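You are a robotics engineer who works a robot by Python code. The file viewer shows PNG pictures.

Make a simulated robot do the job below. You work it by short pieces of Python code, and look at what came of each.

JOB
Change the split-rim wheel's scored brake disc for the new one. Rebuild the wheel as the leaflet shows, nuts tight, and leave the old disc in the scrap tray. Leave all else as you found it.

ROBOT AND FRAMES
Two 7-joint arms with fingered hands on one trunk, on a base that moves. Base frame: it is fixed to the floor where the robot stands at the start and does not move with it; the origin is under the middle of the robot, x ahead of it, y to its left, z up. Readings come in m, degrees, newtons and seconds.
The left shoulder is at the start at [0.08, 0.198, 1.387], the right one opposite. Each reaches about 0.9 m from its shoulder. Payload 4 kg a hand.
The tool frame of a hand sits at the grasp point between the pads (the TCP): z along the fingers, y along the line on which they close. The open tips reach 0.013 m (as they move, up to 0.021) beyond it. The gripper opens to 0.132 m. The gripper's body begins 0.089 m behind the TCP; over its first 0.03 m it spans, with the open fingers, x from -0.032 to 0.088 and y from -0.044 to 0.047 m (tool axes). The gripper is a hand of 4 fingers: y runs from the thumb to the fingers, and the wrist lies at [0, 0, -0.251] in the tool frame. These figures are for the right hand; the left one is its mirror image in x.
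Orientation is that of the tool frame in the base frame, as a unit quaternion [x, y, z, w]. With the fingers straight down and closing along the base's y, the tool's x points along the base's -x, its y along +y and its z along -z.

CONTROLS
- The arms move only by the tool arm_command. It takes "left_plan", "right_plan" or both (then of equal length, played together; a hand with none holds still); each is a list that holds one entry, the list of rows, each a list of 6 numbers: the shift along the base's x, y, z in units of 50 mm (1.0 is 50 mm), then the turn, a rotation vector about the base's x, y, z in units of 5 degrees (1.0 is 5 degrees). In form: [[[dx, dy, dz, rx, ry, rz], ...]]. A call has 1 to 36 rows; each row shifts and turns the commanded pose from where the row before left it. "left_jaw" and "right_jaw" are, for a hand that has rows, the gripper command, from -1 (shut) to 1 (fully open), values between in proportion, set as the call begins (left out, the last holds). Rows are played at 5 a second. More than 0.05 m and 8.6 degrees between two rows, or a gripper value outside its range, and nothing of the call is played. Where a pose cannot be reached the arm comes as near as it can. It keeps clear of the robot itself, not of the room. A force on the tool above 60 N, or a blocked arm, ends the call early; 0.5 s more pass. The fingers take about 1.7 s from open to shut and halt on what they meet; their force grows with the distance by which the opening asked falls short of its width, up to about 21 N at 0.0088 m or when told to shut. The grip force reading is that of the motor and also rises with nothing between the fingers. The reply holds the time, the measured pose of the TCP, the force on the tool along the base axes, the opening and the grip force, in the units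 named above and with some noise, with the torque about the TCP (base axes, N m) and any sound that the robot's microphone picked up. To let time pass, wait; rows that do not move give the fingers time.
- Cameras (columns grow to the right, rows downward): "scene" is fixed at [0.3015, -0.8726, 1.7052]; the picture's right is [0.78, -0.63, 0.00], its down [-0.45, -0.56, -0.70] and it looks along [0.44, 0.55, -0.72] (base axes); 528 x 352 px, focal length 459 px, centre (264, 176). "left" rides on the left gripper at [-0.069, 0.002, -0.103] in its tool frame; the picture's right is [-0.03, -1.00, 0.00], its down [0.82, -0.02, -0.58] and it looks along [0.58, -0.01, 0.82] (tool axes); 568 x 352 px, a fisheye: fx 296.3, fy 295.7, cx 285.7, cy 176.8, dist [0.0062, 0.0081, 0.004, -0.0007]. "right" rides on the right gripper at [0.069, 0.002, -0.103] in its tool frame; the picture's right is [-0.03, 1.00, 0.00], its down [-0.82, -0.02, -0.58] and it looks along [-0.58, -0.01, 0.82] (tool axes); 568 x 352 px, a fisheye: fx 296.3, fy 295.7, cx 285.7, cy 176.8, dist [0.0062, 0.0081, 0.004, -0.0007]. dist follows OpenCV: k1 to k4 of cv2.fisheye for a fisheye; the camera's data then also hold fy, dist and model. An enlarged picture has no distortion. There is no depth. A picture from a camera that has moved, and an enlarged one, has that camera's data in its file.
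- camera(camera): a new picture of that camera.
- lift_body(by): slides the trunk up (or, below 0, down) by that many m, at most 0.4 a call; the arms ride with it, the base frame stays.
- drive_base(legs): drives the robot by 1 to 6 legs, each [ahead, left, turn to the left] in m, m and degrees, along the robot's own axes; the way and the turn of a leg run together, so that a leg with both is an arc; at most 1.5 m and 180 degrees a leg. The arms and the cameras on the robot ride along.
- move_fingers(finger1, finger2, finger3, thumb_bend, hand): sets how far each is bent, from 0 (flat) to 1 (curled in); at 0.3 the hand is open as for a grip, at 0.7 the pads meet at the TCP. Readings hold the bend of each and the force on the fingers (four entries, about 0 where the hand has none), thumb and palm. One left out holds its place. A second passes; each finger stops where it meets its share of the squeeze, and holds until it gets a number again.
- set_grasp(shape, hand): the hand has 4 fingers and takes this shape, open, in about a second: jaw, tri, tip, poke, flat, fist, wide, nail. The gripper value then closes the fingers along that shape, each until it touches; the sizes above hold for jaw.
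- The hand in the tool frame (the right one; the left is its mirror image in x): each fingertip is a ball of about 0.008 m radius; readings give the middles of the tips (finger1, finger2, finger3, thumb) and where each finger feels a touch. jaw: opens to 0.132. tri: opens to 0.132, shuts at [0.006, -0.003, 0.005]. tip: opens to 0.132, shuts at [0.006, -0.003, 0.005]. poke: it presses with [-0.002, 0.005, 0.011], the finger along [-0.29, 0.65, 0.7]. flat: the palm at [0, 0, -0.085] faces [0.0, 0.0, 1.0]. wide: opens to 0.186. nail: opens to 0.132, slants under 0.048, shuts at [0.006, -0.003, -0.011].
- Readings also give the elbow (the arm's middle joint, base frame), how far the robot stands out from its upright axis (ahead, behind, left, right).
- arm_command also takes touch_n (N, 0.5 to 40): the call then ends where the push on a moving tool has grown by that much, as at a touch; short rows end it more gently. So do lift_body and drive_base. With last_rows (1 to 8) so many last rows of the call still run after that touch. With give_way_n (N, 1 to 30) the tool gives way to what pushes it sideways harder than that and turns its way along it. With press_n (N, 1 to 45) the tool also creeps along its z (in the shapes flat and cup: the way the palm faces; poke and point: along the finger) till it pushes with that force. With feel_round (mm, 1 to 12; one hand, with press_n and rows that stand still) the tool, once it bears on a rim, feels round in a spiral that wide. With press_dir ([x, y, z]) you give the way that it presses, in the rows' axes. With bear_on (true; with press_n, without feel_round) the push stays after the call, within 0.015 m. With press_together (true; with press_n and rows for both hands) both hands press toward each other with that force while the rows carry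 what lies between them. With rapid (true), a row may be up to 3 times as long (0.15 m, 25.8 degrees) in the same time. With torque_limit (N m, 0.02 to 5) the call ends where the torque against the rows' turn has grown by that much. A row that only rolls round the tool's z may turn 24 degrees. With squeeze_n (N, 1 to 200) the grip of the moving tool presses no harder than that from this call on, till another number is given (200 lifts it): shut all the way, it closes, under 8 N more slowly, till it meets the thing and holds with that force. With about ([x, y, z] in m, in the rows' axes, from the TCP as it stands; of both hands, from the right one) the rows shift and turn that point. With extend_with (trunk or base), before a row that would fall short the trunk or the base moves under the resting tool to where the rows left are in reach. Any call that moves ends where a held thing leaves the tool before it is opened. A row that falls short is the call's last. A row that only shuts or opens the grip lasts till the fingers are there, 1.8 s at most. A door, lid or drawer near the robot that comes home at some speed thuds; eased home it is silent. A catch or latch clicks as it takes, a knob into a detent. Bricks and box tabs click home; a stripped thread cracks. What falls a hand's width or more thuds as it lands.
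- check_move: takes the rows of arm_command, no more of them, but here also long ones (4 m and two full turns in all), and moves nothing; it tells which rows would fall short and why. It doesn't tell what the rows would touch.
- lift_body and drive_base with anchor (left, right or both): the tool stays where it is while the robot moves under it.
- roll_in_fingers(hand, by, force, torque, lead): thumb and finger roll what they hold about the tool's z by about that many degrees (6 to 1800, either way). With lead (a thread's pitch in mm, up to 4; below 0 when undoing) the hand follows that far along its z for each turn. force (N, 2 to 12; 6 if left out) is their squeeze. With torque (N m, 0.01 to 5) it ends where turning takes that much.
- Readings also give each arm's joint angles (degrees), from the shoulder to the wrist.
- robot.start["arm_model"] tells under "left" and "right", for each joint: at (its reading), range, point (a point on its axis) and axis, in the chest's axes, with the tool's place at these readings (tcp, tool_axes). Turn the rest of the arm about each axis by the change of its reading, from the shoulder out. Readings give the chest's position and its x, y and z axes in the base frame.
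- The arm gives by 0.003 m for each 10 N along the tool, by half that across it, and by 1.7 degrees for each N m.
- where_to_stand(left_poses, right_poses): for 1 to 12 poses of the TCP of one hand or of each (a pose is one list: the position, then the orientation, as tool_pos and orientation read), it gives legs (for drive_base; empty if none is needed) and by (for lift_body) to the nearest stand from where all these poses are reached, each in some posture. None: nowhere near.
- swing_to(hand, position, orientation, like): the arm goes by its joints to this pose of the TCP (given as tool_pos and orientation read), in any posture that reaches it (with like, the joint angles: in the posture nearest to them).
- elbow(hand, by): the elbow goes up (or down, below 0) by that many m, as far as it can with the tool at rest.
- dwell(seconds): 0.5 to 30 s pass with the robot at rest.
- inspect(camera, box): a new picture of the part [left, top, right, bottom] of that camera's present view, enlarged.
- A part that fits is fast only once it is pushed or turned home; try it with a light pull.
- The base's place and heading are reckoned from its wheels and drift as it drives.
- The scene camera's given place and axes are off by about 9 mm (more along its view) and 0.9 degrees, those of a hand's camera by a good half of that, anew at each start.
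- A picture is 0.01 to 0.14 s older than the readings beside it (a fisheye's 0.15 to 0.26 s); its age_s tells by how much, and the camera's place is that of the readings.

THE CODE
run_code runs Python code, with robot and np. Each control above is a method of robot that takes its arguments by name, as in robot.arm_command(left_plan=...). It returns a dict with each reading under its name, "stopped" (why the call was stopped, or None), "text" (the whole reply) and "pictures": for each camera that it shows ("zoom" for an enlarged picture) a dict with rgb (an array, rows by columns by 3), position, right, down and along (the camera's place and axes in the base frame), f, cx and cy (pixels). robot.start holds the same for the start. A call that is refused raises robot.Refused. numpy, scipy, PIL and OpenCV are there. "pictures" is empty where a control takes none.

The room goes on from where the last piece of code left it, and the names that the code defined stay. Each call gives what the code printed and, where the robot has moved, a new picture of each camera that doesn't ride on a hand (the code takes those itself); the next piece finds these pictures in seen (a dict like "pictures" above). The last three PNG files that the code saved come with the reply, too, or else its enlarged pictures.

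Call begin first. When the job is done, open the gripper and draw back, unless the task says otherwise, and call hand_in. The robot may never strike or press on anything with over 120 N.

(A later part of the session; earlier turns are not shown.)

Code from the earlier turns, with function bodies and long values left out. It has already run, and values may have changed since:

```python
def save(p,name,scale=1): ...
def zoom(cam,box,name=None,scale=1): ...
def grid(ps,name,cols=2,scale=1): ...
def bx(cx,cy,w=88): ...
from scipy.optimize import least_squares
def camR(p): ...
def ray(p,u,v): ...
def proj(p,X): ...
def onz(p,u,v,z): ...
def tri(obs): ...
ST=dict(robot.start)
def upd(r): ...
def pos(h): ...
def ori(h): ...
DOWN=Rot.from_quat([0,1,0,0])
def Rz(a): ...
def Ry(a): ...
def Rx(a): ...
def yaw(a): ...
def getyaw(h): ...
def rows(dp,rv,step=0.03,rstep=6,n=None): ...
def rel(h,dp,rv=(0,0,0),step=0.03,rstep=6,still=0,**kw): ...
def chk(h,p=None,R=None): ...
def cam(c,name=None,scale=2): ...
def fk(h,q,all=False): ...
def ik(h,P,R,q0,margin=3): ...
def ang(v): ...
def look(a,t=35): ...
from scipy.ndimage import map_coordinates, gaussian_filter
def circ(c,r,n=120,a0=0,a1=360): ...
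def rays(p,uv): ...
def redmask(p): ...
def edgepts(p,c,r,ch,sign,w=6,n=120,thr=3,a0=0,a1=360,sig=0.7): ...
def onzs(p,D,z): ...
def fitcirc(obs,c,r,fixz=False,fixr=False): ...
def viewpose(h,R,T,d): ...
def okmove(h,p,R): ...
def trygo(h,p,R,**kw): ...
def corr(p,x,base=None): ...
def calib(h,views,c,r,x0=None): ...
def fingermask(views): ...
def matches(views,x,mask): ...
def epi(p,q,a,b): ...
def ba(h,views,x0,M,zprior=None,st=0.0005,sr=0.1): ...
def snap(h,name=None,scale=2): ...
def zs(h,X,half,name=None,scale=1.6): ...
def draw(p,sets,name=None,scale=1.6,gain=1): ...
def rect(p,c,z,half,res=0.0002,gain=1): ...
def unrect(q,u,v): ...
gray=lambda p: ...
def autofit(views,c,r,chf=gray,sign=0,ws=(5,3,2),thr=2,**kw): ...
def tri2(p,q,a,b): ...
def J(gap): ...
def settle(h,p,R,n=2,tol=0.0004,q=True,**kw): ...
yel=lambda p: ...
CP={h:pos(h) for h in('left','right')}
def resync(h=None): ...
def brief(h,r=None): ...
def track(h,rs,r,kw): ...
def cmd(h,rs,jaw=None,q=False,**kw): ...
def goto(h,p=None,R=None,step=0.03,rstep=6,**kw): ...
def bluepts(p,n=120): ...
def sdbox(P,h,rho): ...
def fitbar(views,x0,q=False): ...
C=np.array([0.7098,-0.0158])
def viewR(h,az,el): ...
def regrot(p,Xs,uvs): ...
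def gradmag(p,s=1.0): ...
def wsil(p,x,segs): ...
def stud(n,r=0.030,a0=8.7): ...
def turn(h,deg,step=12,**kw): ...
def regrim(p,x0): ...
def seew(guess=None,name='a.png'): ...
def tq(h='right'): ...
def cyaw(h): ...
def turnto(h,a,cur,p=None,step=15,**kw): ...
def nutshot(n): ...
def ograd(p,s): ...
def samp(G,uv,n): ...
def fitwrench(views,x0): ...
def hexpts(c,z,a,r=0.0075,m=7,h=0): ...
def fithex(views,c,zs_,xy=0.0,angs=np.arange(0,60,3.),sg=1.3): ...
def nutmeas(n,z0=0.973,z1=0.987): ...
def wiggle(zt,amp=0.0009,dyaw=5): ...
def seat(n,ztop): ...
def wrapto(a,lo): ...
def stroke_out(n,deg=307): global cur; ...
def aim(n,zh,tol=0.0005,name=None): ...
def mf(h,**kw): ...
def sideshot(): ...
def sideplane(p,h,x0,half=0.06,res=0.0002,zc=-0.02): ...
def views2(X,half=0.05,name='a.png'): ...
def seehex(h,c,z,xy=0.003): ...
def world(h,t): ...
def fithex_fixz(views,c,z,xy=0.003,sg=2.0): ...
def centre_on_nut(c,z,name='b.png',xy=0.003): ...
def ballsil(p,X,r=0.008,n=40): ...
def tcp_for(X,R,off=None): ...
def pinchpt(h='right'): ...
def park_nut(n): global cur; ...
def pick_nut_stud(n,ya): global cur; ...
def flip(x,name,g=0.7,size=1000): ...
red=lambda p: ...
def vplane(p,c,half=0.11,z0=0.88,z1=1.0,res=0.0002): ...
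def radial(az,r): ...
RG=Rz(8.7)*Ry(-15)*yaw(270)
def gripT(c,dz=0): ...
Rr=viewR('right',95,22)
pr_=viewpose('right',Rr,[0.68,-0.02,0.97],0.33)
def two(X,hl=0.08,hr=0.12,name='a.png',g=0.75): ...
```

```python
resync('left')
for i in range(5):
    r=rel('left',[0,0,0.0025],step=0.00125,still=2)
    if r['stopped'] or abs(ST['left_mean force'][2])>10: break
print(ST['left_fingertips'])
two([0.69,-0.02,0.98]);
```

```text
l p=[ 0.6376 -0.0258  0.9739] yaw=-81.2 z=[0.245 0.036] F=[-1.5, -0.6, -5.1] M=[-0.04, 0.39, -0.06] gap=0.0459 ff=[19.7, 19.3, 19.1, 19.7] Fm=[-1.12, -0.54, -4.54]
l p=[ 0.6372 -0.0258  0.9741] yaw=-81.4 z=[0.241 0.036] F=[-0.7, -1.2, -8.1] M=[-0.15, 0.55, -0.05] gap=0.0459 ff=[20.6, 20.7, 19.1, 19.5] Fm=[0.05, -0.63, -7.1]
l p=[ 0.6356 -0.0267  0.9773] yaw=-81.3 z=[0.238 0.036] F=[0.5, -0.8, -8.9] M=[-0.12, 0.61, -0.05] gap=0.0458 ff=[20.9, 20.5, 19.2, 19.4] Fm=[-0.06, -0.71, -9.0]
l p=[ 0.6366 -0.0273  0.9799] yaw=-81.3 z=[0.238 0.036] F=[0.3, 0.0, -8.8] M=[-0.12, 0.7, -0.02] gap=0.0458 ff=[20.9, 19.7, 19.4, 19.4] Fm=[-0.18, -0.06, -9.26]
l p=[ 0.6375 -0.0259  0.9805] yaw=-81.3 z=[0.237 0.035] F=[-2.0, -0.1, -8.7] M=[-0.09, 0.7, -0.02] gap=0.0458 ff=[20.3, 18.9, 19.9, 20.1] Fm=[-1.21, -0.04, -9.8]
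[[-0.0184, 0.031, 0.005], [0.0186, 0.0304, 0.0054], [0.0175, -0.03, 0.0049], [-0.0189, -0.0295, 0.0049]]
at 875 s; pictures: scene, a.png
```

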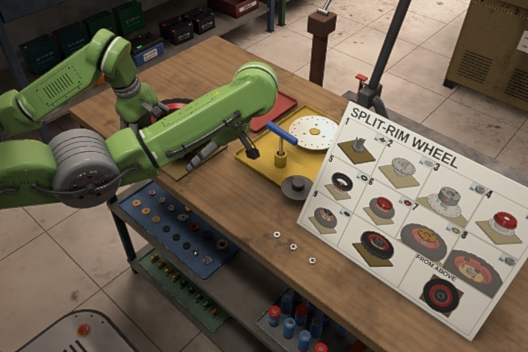

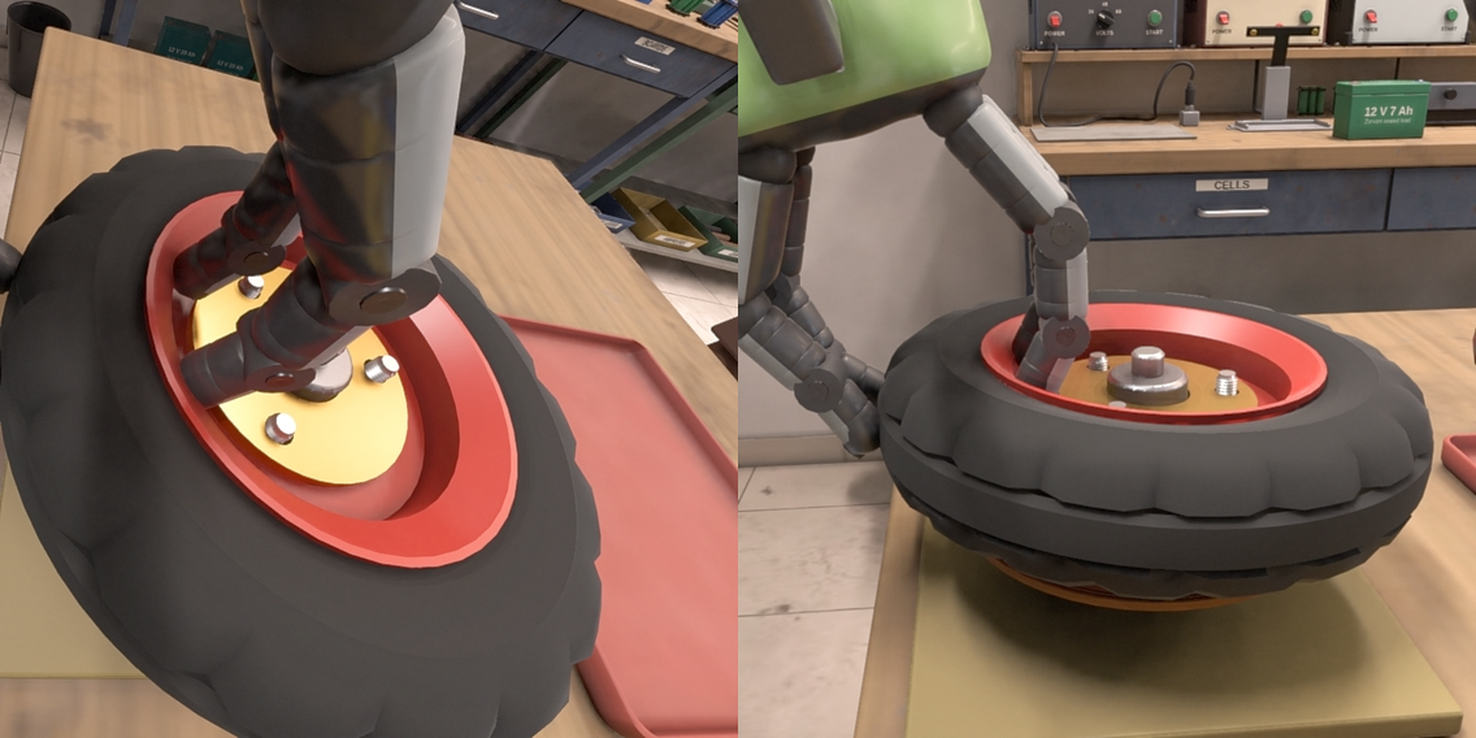

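```python
def circ3(c,n,r,N=120):
    n=np.array(n,float);n/=np.linalg.norm(n); a=np.cross([0,1,0],n);a/=np.linalg.norm(a);b=np.cross(n,a)
    t=np.linspace(0,2*np.pi,N,endpoint=False); return np.array(c)+r*(np.cos(t)[:,None]*a+np.sin(t)[:,None]*b)
def edges3(p,P,P2,ch,sign,w,thr):
    A=proj(p,P);B=proj(p,P2);T=np.roll(A,-1,0)-np.roll(A,1,0);N=np.stack([T[:,1],-T[:,0]],1);N/=np.linalg.norm(N,axis=1)[:,None]
    N*=np.sign(((B-A)*N).sum(1))[:,None]; g=gaussian_filter(ch,0.8); s=np.arange(-w,w+.01,.5); out=[];hh,ww=ch.shape
    for a,nn in zip(A,N):
        q=a+s[:,None]*nn-0.5
        if q.min()<1 or q[:,0].max()>ww-2 or q[:,1].max()>hh-2: continue
        d=gaussian_filter(np.gradient(map_coordinates(g,[q[:,1],q[:,0]],order=1),s),1.2); d=np.abs(d) if sign==0 else d*sign
        i=np.argmax(d)
        if d[i]<thr or i<1 or i>len(s)-2: continue
        out.append(a+nn*s[i])
    return np.array(out).reshape(-1,2)
def fit3(views,c,r,tilt=(0,0),chf=redmask,sign=-1,ws=(25,10,4),thr=4):
    x=np.r_[c,tilt].astype(float)
    for w in ws:
        n=[x[3],x[4],1]
        Ds=[(p,rays(p,edges3(p,circ3(x[:3],n,r),circ3(x[:3],n,r*1.01),chf(p),sign,w,thr))) for p in views]
        def f(x):
            n=np.array([x[3],x[4],1]);o=[]
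            for p,D in Ds:
                if len(D)==0: continue
                X=p['position']+D*(((x[:3]-p['position'])@n)/(D@n))[:,None]; o.append((np.linalg.norm(X-x[:3],axis=1)-r)*1000*np.minimum(1,np.abs(D@n)*1.5))
            return np.concatenate(o)
        s=least_squares(f,x,loss='cauchy',f_scale=0.4,x_scale=[.001,.001,.001,.02,.02]); x=s.x
    return x,float(np.median(abs(s.fun))),len(s.fun)
def seerim(x0,name='a.png'):
    a=zs('left',x0[:3],0.075); b=zs('right',x0[:3],0.11)
    x,e,n=fit3([a,b],x0[:3],0.0621,x0[3:])
    if name: grid([{'rgb':draw(p,[circ3(x[:3],[x[3],x[4],1],0.0621,60)],scale=1.3,gain=1.2)['rgb'][::-1,::-1]} for p in(a,b)],name)
    print('rim',x[:3],'tilt deg',np.round(np.degrees(x[3:]),2),round(e,2),n); return x
xs=seerim(np.r_[C,0.990,0.04,0],'b.png')
for i in range(2):
    upd(robot.dwell(seconds=6)); brief('left',ST); xs=seerim(xs)
```

```text
rim [ 0.7099 -0.0147  0.9877] tilt deg [2.92 0.76] 0.07 204
l p=[ 0.6376 -0.0259  0.9806] yaw=-81.3 z=[0.237 0.035] F=[-0.8, 0.5, -9.2] M=[-0.11, 0.69, -0.03] gap=0.0464 ff=[20.9, 19.0, 20.0, 21.1] Fm=[-1.71, 0.08, -9.08]
rim [ 0.71   -0.0146  0.9877] tilt deg [3.08 0.95] 0.08 204
l p=[ 0.6373 -0.026   0.9807] yaw=-81.3 z=[0.238 0.034] F=[0.2, 0.8, -8.5] M=[-0.1, 0.67, 0.0] gap=0.046 ff=[20.6, 18.4, 20.2, 18.7] Fm=[-0.48, 0.04, -8.96]
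rim [ 0.71   -0.0144  0.9877] tilt deg [2.45 0.16] 0.19 172
at 887 s; pictures: scene, b.png, a.png
```

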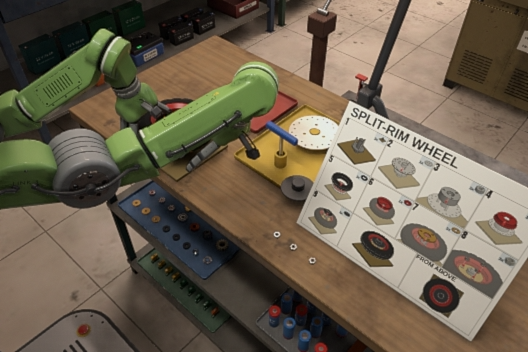

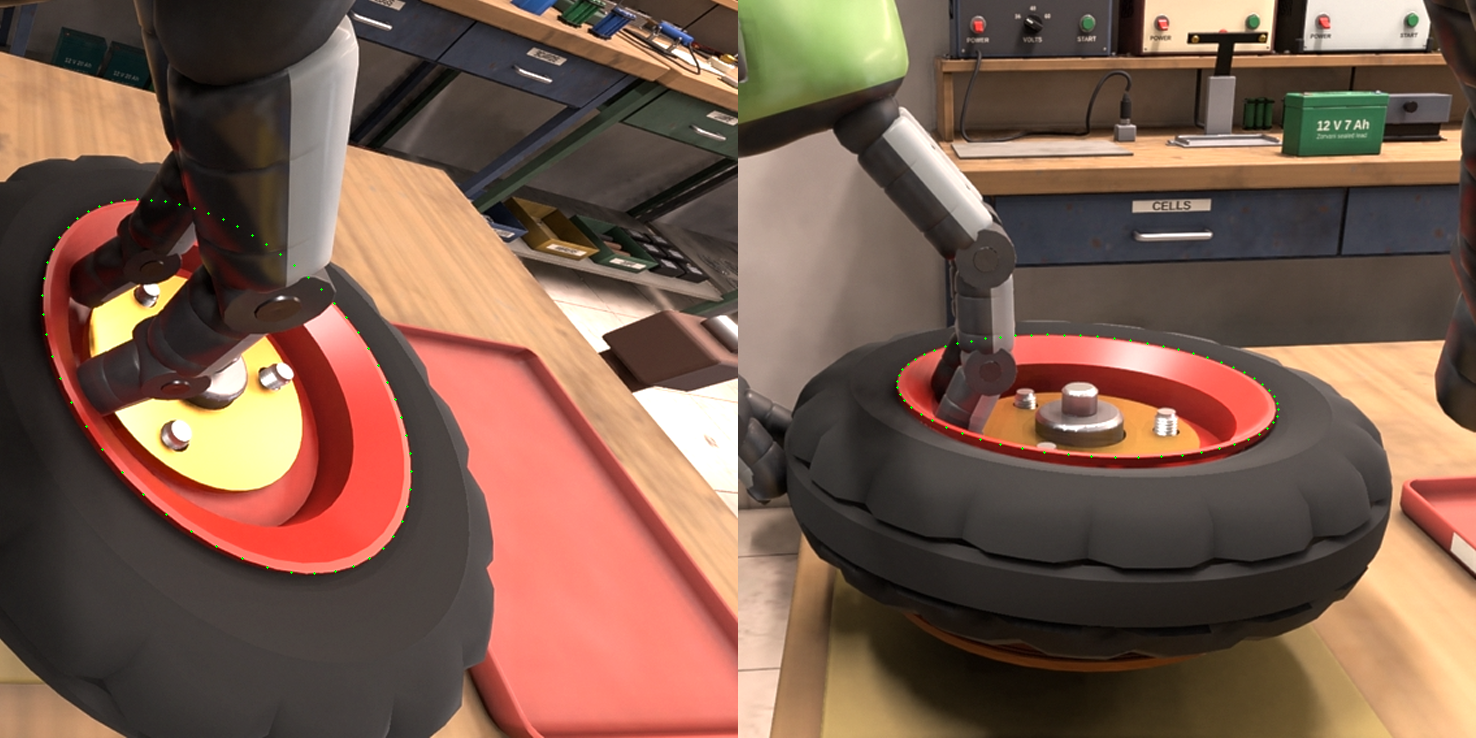

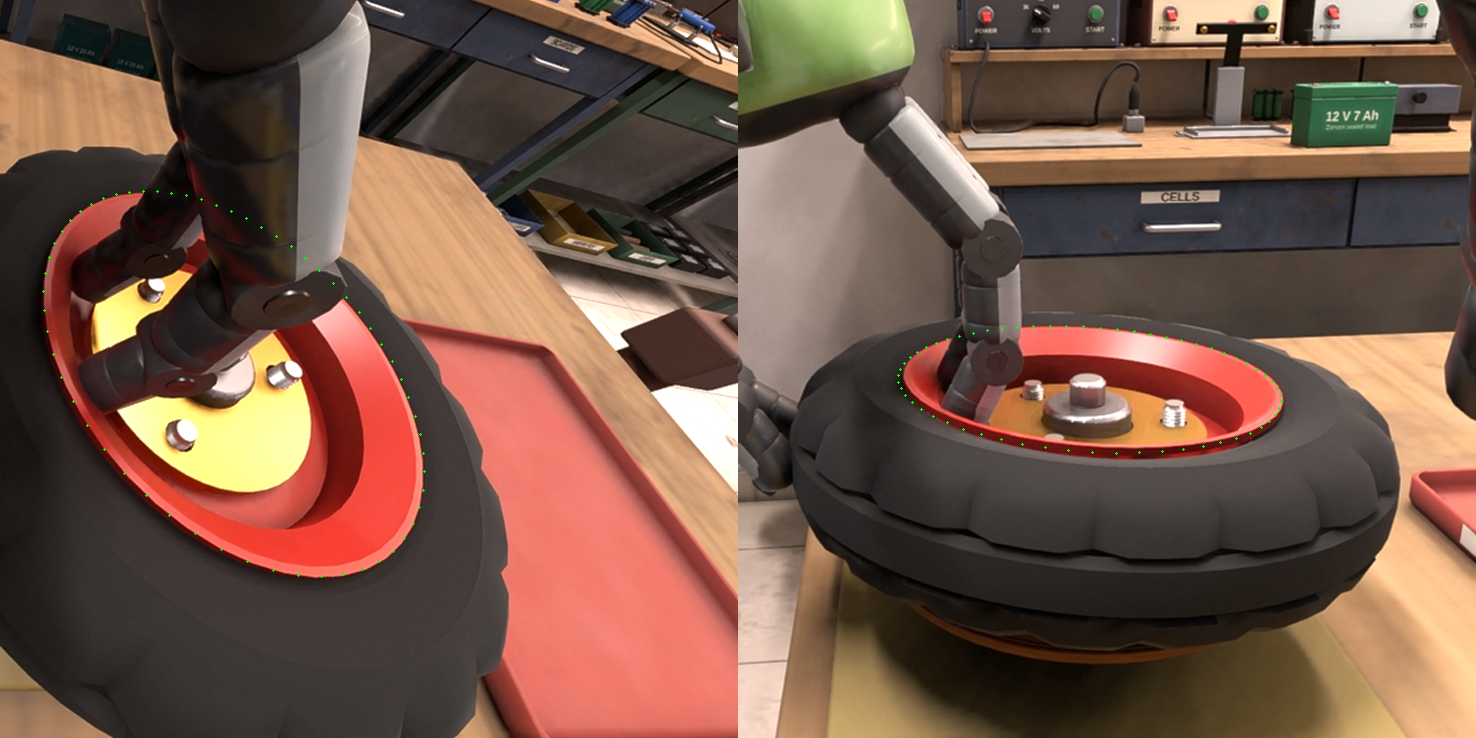

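```python
tang=np.array([-np.sin(np.radians(8.7)),np.cos(np.radians(8.7)),0])
for i in range(3):
    r=rel('left',[0,0,0.0005],-1.3*tang,step=0.001,rstep=0.5,still=3)
    xs=seerim(xs+[0,0,0.001,-0.015,0]); print(ST['left_fingertips'])
    if r['stopped'] or abs(ST['left_mean force'][2])>14: break
```

```text
l p=[ 0.6365 -0.0263  0.9839] yaw=-81.2 z=[0.269 0.043] F=[-2.9, 0.3, -4.5] M=[-0.01, 0.29, -0.04] gap=0.0408 ff=[21.6, 21.8, 18.1, 16.6] Fm=[-1.5, 0.44, -4.65]
rim [ 0.7106 -0.0134  0.9866] tilt deg [3.33 0.86] 0.19 197
[[-0.0172, 0.0266, 0.0051], [0.0178, 0.0275, 0.005], [0.0173, -0.0281, 0.0053], [-0.0185, -0.0287, 0.0048]]
l p=[ 0.6362 -0.0265  0.9839] yaw=-81.5 z=[0.279 0.042] F=[-3.5, 1.8, -8.7] M=[-0.03, 0.57, 0.01] gap=0.0406 ff=[21.8, 20.7, 19.7, 16.7] Fm=[-4.36, 1.44, -8.02]
rim [ 0.7113 -0.0132  0.9866] tilt deg [3.46 0.55] 0.11 194
[[-0.0172, 0.0266, 0.0051], [0.0178, 0.0275, 0.005], [0.0173, -0.0281, 0.0053], [-0.0193, -0.0274, 0.0042]]
l p=[ 0.636  -0.0263  0.9826] yaw=-81.5 z=[0.292 0.048] F=[-3.3, -0.1, -8.8] M=[-0.07, 0.69, -0.06] gap=0.0401 ff=[21.0, 20.7, 19.6, 17.1] Fm=[-3.65, -0.58, -8.46]
rim [ 0.7098 -0.0132  0.9864] tilt deg [3.47 0.7 ] 0.26 176
[[-0.0172, 0.0266, 0.0051], [0.0178, 0.0275, 0.005], [0.0173, -0.0281, 0.0053], [-0.0193, -0.0274, 0.0042]]
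at 891 s; pictures: scene, a.png
```

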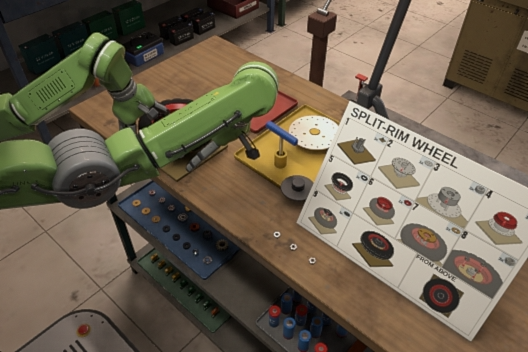

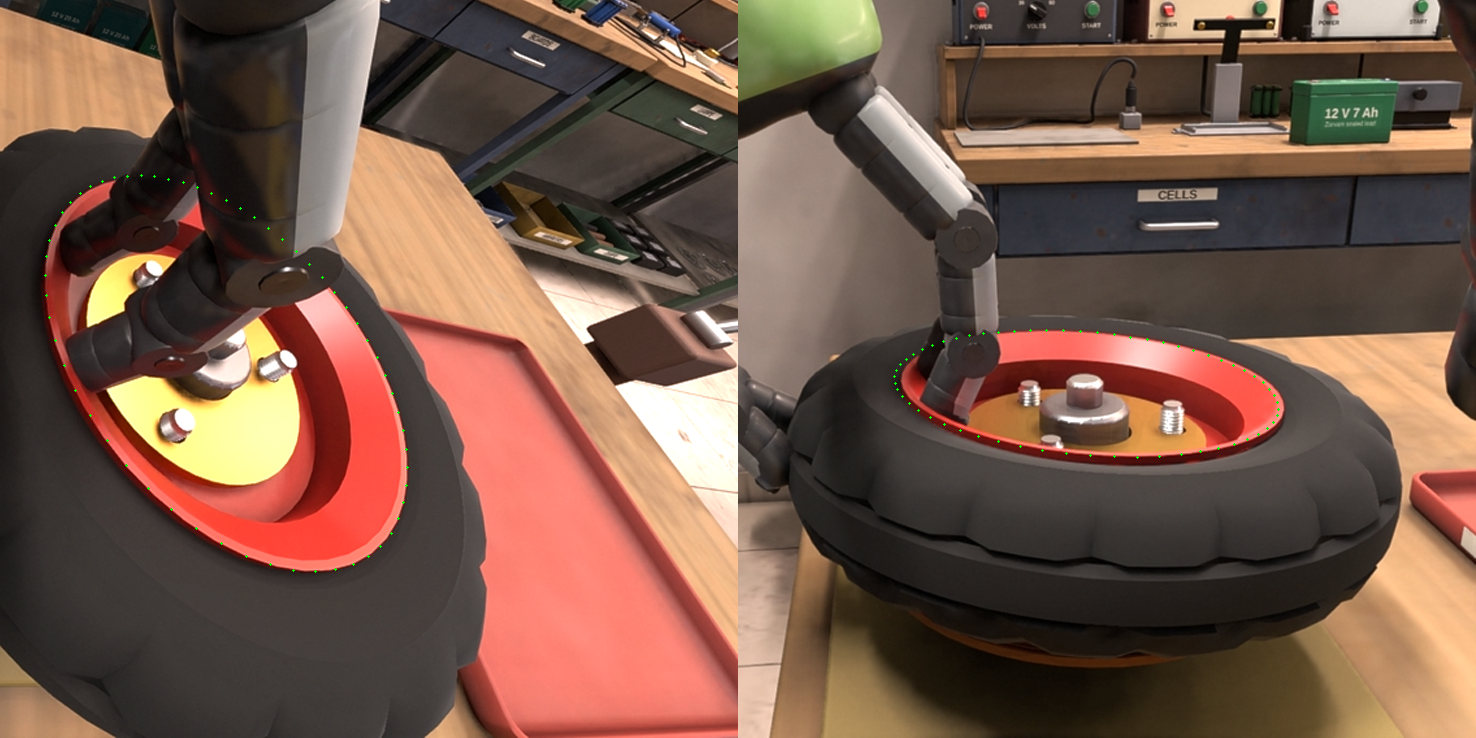

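```python
r=rel('left',[0,0,-0.004],3.9*tang,step=0.001,rstep=1,still=2)
for i in range(6):
    if ST['left_mean force'][2]>-1.5: break
    r=rel('left',[0,0,-0.0015],step=0.00075,still=2)
r=cmd('left',[[0]*6]*6,jaw=J(0.07)); 
assert max(ST['left_finger forces'])<1
rel('left',[0,0,0.06],step=0.01,touch_n=4); resync()
xs=seerim(np.r_[C,0.9855,0,0])
```

```text
l p=[ 0.6362 -0.0258  0.984 ] yaw=-81.5 z=[0.265 0.044] F=[-2.9, 0.8, -1.4] M=[0.1, -0.19, -0.04] gap=0.0401 ff=[19.1, 17.9, 16.2, 17.0] Fm=[-3.81, 1.03, -0.54]
l p=[ 0.6381 -0.0257  0.9826] yaw=-81.5 z=[0.256 0.042] F=[-0.1, -0.2, -1.1] M=[-0.02, 0.03, 0.03] gap=0.0699 ff=[0.1, 0.0, 0.0, 0.0] Fm=[-0.79, 0.03, -0.16]
l p=[ 0.6362 -0.027   1.0444] yaw=-81.5 z=[0.256 0.042] F=[0.4, 0.4, -0.5] M=[0.01, 0.02, -0.01] gap=0.0699 ff=[0.0, 0.0, 0.0, 0.1]
rim [ 0.7094 -0.013   0.984 ] tilt deg [ 0.13 -0.04] 0.26 228
at 897 s; pictures: scene, a.png
```

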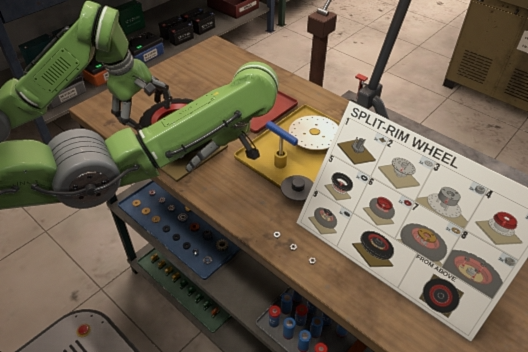

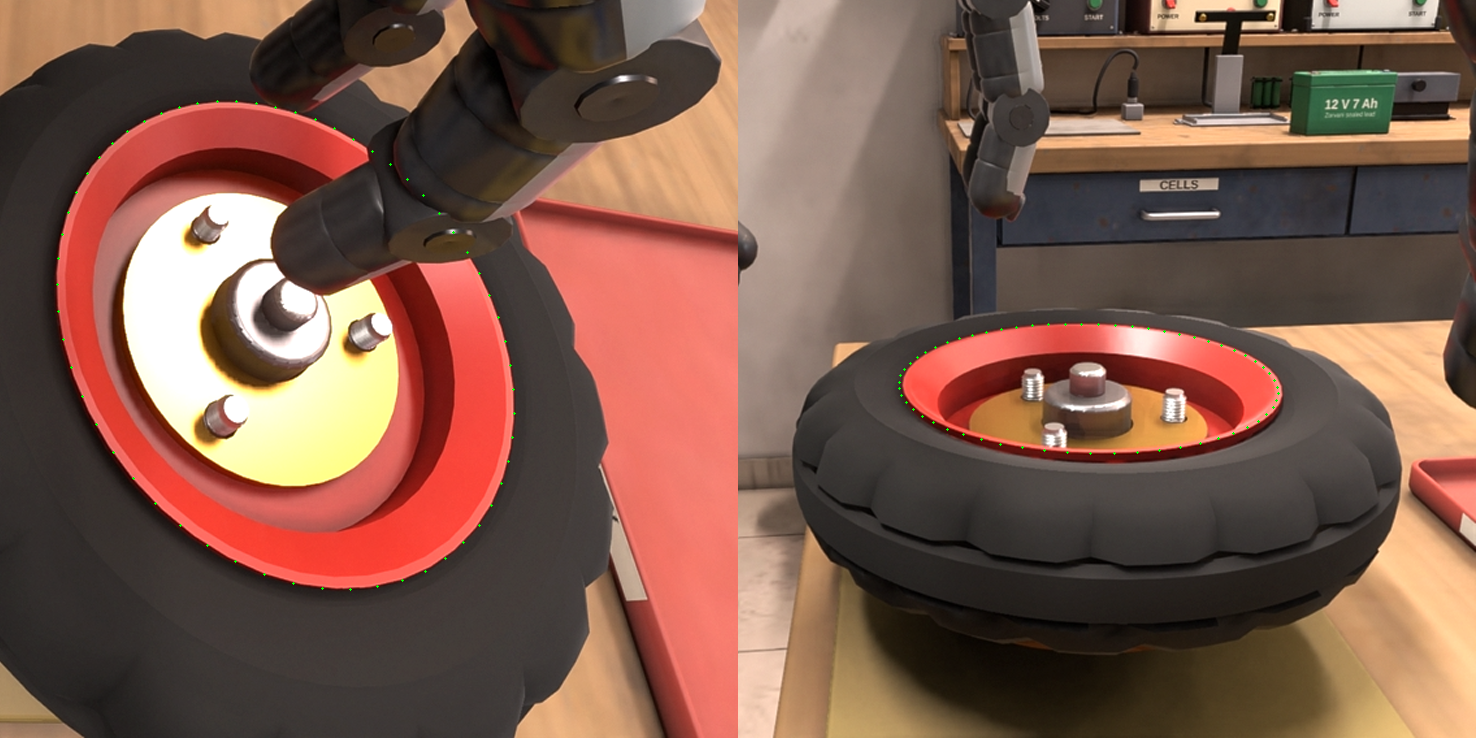

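```python
AZ={'left':68.7,'right':248.7}
def RGf(h): return Rz(AZ[h]+180)*Ry(-15)*yaw(270)
def gT(h,c,dz=0): return np.r_[np.array(c[:2])+radial(AZ[h],0.0717),0.968+dz]-RGf(h).apply([0,0,0.005])
print(gT('left',C),gT('right',C))
trygo('left',gT('left',C,0.075),RGf('left'),q=True); print(ST['left_joint angles'])
trygo('right',[0.67,-0.16,1.06],Rz(40)*Ry(-15)*DOWN,q=True,jaw=J(0.07))
trygo('right',gT('right',C,0.075),RGf('right'),q=True); print(ST['right_joint angles'])
PK=np.array([0.70,0.225])
def chk2(dl):
    rs=[]
    for d in dl: rs+=rows(d,[0,0,0],step=0.05)
    print(robot.check_move(left_plan=[rs],right_plan=[rs])['text'])
chk2([[0,0,-0.075],[0,0,0.06],[*(PK-C),0],[0,0,-0.12]])
```

```text
[0.7363 0.0522 0.9728] [ 0.6833 -0.0838  0.9728]
[-8.9, 32.7, 21.9, 55.1, 131.4, 152.8, 10.9]
[-9.8, -6.6, 51.4, 75.4, 136.8, 142.1, 79.2]
every row is in reach
left fingertips at the last pose, as now bent (base frame): [[0.695, 0.262, 0.918], [0.728, 0.248, 0.918], [0.758, 0.325, 0.895], [0.725, 0.339, 0.895]]
right fingertips at the last pose, as now bent (base frame): [[0.671, 0.202, 0.919], [0.705, 0.19, 0.918], [0.675, 0.114, 0.897], [0.641, 0.127, 0.896]]
at 908 s; pictures: scene
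```

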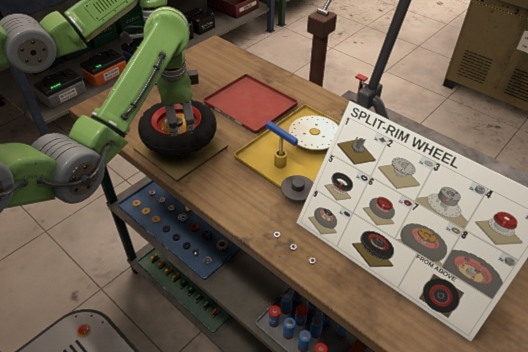

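```python
def both(dp,rv=(0,0,0),step=0.02,still=0,jaw=None,q=False,dl=None,dr=None,**kw):
    dl=np.array(dp,float)+(0 if dl is None else np.array(dl)); dr=np.array(dp,float)+(0 if dr is None else np.array(dr))
    n=max(1,int(np.ceil(max(np.linalg.norm(dl),np.linalg.norm(dr))/step-1e-9)))
    Lr=rows(dl,rv,n=n)+[[0]*6]*still; Rr_=rows(dr,rv,n=n)+[[0]*6]*still
    for i in range(0,len(Lr),36):
        a=dict(left_plan=[Lr[i:i+36]],right_plan=[Rr_[i:i+36]])
        if jaw is not None: a.update(left_jaw=float(jaw),right_jaw=float(jaw))
        r=upd(robot.arm_command(**a,**kw)); track('left',Lr[i:i+36],r,kw); track('right',Rr_[i:i+36],r,kw)
        if r['stopped']: break
    if not q or r['stopped'] or 'heard' in r['text'] or 'short' in r['text']: brief('left',r); brief('right',r)
    return r
for h in('left','right'):
    goto(h,gT(h,C,0.03),RGf(h),q=True,still=1)
    goto(h,gT(h,C,0.0),RGf(h),step=0.002,touch_n=2.5,still=2)
two([*C,0.98],0.075,0.075,name='b.png')
r=both([0,0,0],still=8,jaw=-1,squeeze_n=200)
for h in('left','right'): print([np.round(world(h,t)-[*C,0],4).tolist() for t in ST[h+'_fingertips']])
two([*C,0.98],0.075,0.075);
```

```text
l p=[0.7352 0.0542 0.9737] yaw=158.8 z=[-0.097 -0.236] F=[0.5, 0.3, 0.2] M=[0.05, 0.01, 0.02] gap=0.0699 ff=[0.1, 0.0, 0.0, 0.0] Fm=[-0.23, -0.01, -0.04]
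r p=[ 0.6828 -0.0842  0.9715] yaw=-21.0 z=[0.093 0.243] F=[0.5, -0.5, -0.6] M=[0.02, -0.04, -0.03] gap=0.0694 ff=[0.0, 0.0, 0.0, 0.0] Fm=[-0.25, 0.21, -0.31]
l p=[0.7351 0.0544 0.9735] yaw=158.7 z=[-0.09 -0.23] F=[0.6, 0.2, 0.0] M=[0.3, -0.12, -0.01] gap=0.0479 ff=[19.7, 19.3, 18.8, 19.2] Fm=[-0.04, 0.03, -0.08]
r p=[ 0.6827 -0.0843  0.9714] yaw=-21.3 z=[0.091 0.235] F=[-0.4, -0.1, -0.2] M=[-0.34, 0.12, 0.0] gap=0.0471 ff=[19.7, 19.4, 18.4, 20.0] Fm=[-0.04, -0.2, 0.3]
[[-0.0026, 0.047, 0.9764], [0.0306, 0.0351, 0.9764], [0.0526, 0.091, 0.9623], [0.0192, 0.1044, 0.9622]]
[[-0.0317, -0.0307, 0.974], [0.0017, -0.0454, 0.9749], [-0.0208, -0.102, 0.9591], [-0.0547, -0.0876, 0.9589]]
at 920 s; pictures: scene, b.png, a.png
```

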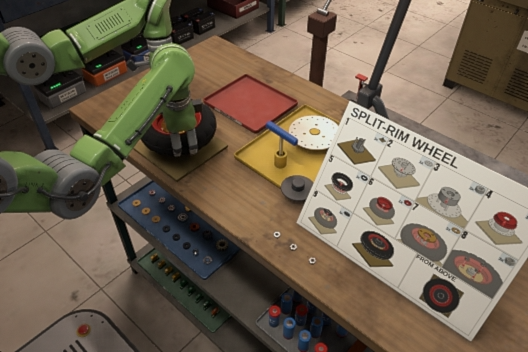

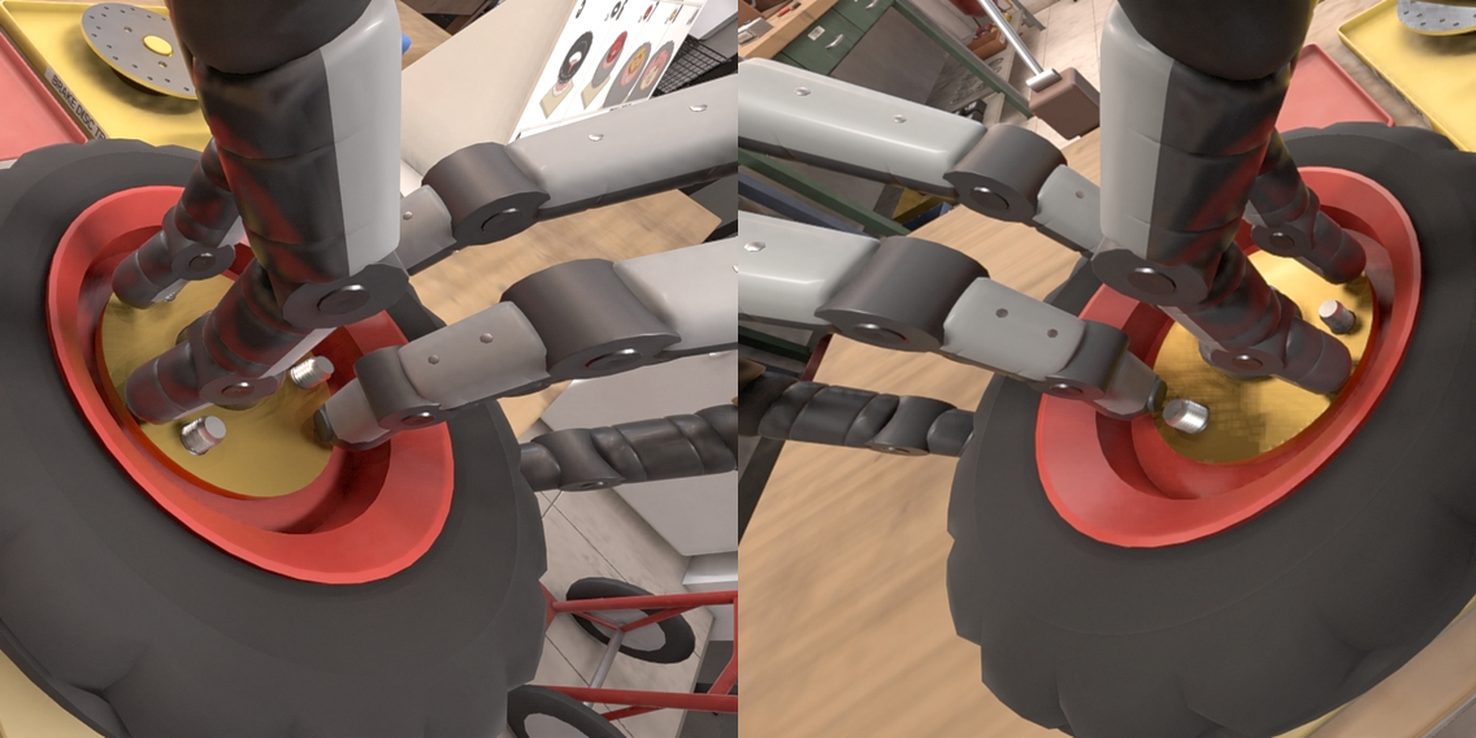

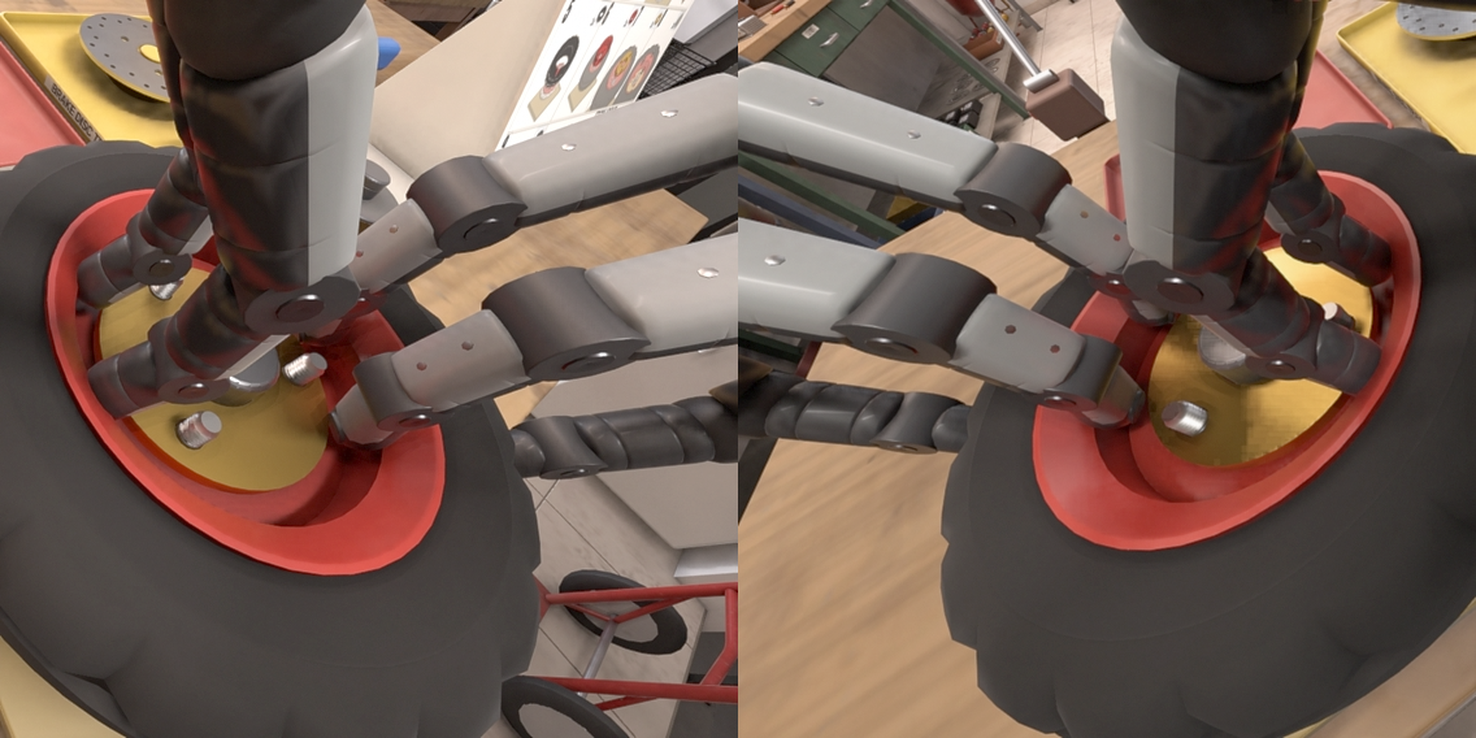

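```python
G0={h:CP[h].copy() for h in CP}
for i in range(6):
    r=both([0,0,0.003],step=0.001,still=2)
    if r['stopped'] or max(abs(ST[h+'_mean force'][2]) for h in CP)>14: break
two([*C,0.99],0.075,0.075);
zoom('scene',bx(180,135,110),'b.png',1.8);
```

```text
l p=[0.7356 0.0543 0.9727] yaw=158.7 z=[-0.09  -0.231] F=[-1.9, 0.1, -2.9] M=[0.31, -0.07, -0.03] gap=0.0479 ff=[19.4, 19.3, 18.6, 18.8] Fm=[-0.86, 0.39, -2.93]
r p=[ 0.6833 -0.0849  0.9745] yaw=-21.3 z=[0.09 0.23] F=[-0.6, -0.2, -5.4] M=[-0.44, 0.09, -0.04] gap=0.047 ff=[20.6, 19.7, 19.3, 20.5] Fm=[-0.61, -0.82, -4.97]
l p=[0.7355 0.0544 0.9777] yaw=158.6 z=[-0.09  -0.229] F=[-0.1, 2.2, -5.6] M=[0.35, -0.16, -0.09] gap=0.0481 ff=[19.3, 19.5, 19.1, 19.9] Fm=[-0.98, 1.77, -5.92]
r p=[ 0.6831 -0.0844  0.9761] yaw=-21.3 z=[0.09  0.231] F=[-2.5, -2.6, -4.6] M=[-0.32, 0.12, -0.05] gap=0.0471 ff=[19.9, 19.4, 20.0, 21.5] Fm=[-2.61, -3.16, -5.07]
l p=[0.7361 0.0541 0.9797] yaw=158.6 z=[-0.09  -0.229] F=[-1.0, 1.9, -4.0] M=[0.36, -0.12, -0.07] gap=0.0481 ff=[19.2, 19.7, 18.9, 19.7] Fm=[-1.21, 1.76, -4.64]
r p=[ 0.6823 -0.0853  0.978 ] yaw=-21.1 z=[0.089 0.23 ] F=[-1.5, -2.2, -5.2] M=[-0.38, 0.17, -0.01] gap=0.0471 ff=[19.9, 19.6, 19.9, 21.4] Fm=[-2.5, -2.53, -5.1]
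l p=[0.7358 0.0535 0.9829] yaw=158.9 z=[-0.092 -0.231] F=[-1.1, 1.4, -5.1] M=[0.36, -0.1, -0.01] gap=0.0481 ff=[19.4, 19.6, 19.0, 19.9] Fm=[-0.57, 2.13, -5.04]
r p=[ 0.683  -0.0848  0.9819] yaw=-21.1 z=[0.089 0.23 ] F=[-2.0, -3.2, -4.6] M=[-0.38, 0.12, 0.0] gap=0.0471 ff=[20.0, 19.7, 19.9, 21.6] Fm=[-2.24, -3.12, -4.83]
l p=[0.7355 0.0543 0.9859] yaw=158.7 z=[-0.087 -0.228] F=[-0.4, 3.2, -5.2] M=[0.39, -0.11, -0.06] gap=0.0481 ff=[19.1, 19.3, 19.4, 20.4] Fm=[-0.8, 2.6, -5.34]
r p=[ 0.6831 -0.0833  0.9848] yaw=-21.3 z=[0.09 0.23] F=[-3.2, -4.2, -4.5] M=[-0.34, 0.08, -0.02] gap=0.0471 ff=[19.8, 19.5, 20.2, 21.7] Fm=[-2.33, -3.22, -5.47]
l p=[0.7363 0.0537 0.9887] yaw=158.8 z=[-0.091 -0.229] F=[-1.0, 2.7, -5.0] M=[0.4, -0.09, -0.03] gap=0.0482 ff=[19.4, 19.9, 19.4, 19.8] Fm=[-1.18, 2.71, -5.47]
r p=[ 0.6847 -0.0844  0.988 ] yaw=-21.3 z=[0.09 0.23] F=[-1.8, -2.4, -4.4] M=[-0.41, 0.14, 0.0] gap=0.0472 ff=[20.4, 20.2, 20.2, 22.4] Fm=[-2.52, -2.8, -4.93]
at 926 s; pictures: scene, a.png, b.png
```

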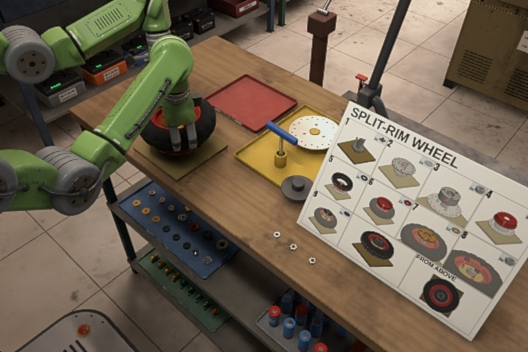

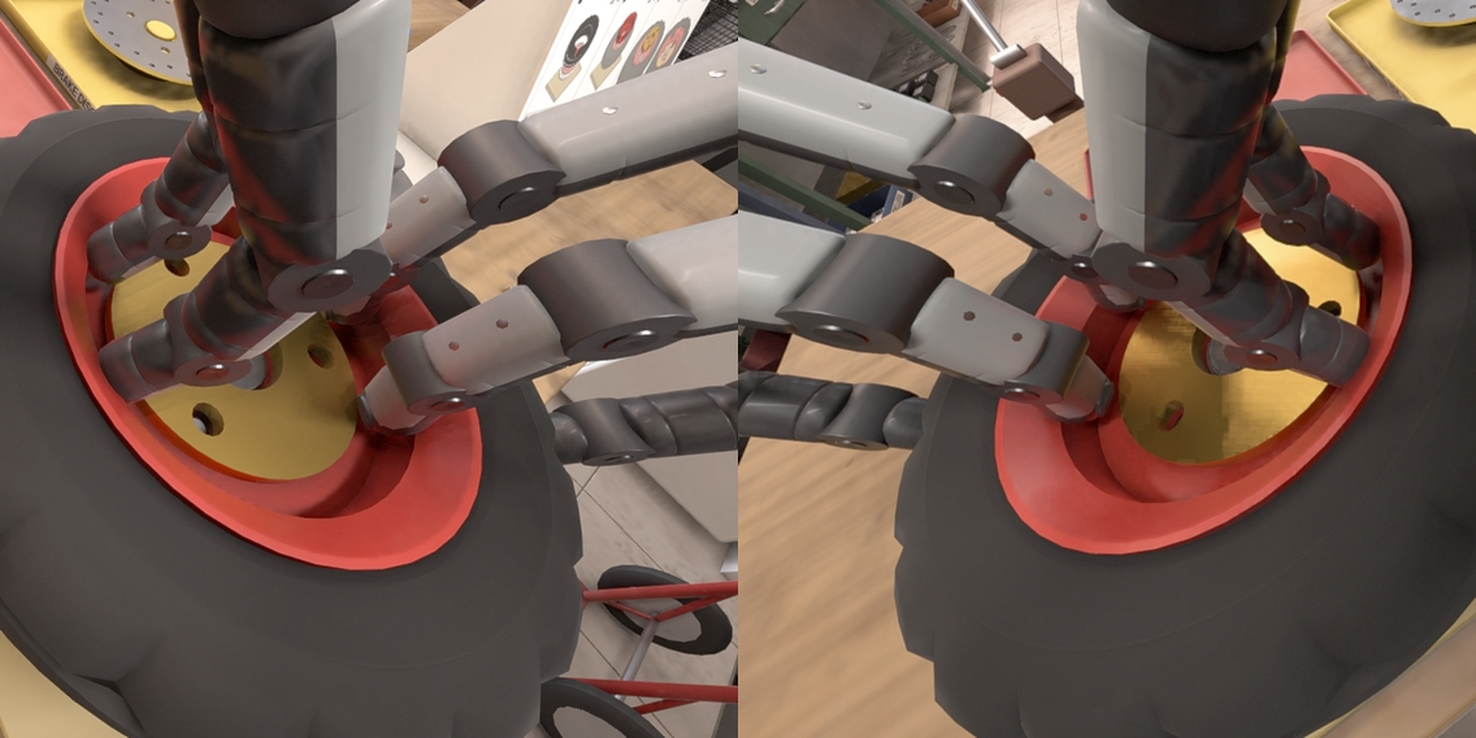

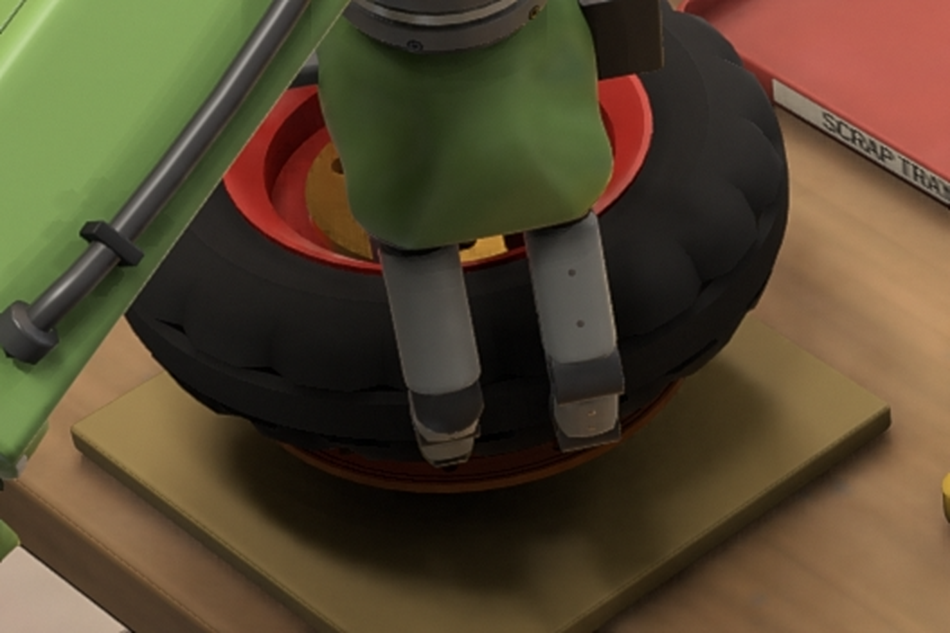

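```python
r=both([0,0,0.008],step=0.001,still=2)
r=both([0,0,0.04],step=0.003,still=2)
two([*C,1.04],0.075,0.075);
zoom('scene',bx(180,130,120),'b.png',1.8);
```

```text
l p=[0.7366 0.0542 0.9969] yaw=158.7 z=[-0.09 -0.23] F=[-0.5, 0.9, -3.5] M=[0.37, -0.17, -0.02] gap=0.0488 ff=[19.8, 19.6, 18.6, 19.4] Fm=[0.19, 1.97, -3.93]
r p=[ 0.6845 -0.0849  0.9971] yaw=-21.3 z=[0.09 0.23] F=[1.0, -0.8, -4.9] M=[-0.42, 0.18, -0.02] gap=0.0471 ff=[21.3, 20.7, 19.6, 21.7] Fm=[-0.05, -1.77, -4.94]
l p=[0.7368 0.0531 1.0374] yaw=158.8 z=[-0.091 -0.229] F=[-0.9, 0.8, -4.1] M=[0.38, -0.17, -0.11] gap=0.0486 ff=[19.8, 21.1, 19.0, 21.1] Fm=[-0.48, 1.54, -3.19]
r p=[ 0.6842 -0.084   1.0386] yaw=-21.5 z=[0.091 0.235] F=[1.3, -1.2, -4.7] M=[-0.53, 0.23, -0.1] gap=0.0468 ff=[22.0, 19.9, 19.8, 21.4] Fm=[0.87, -1.41, -5.9]
at 933 s; pictures: scene, a.png, b.png
```

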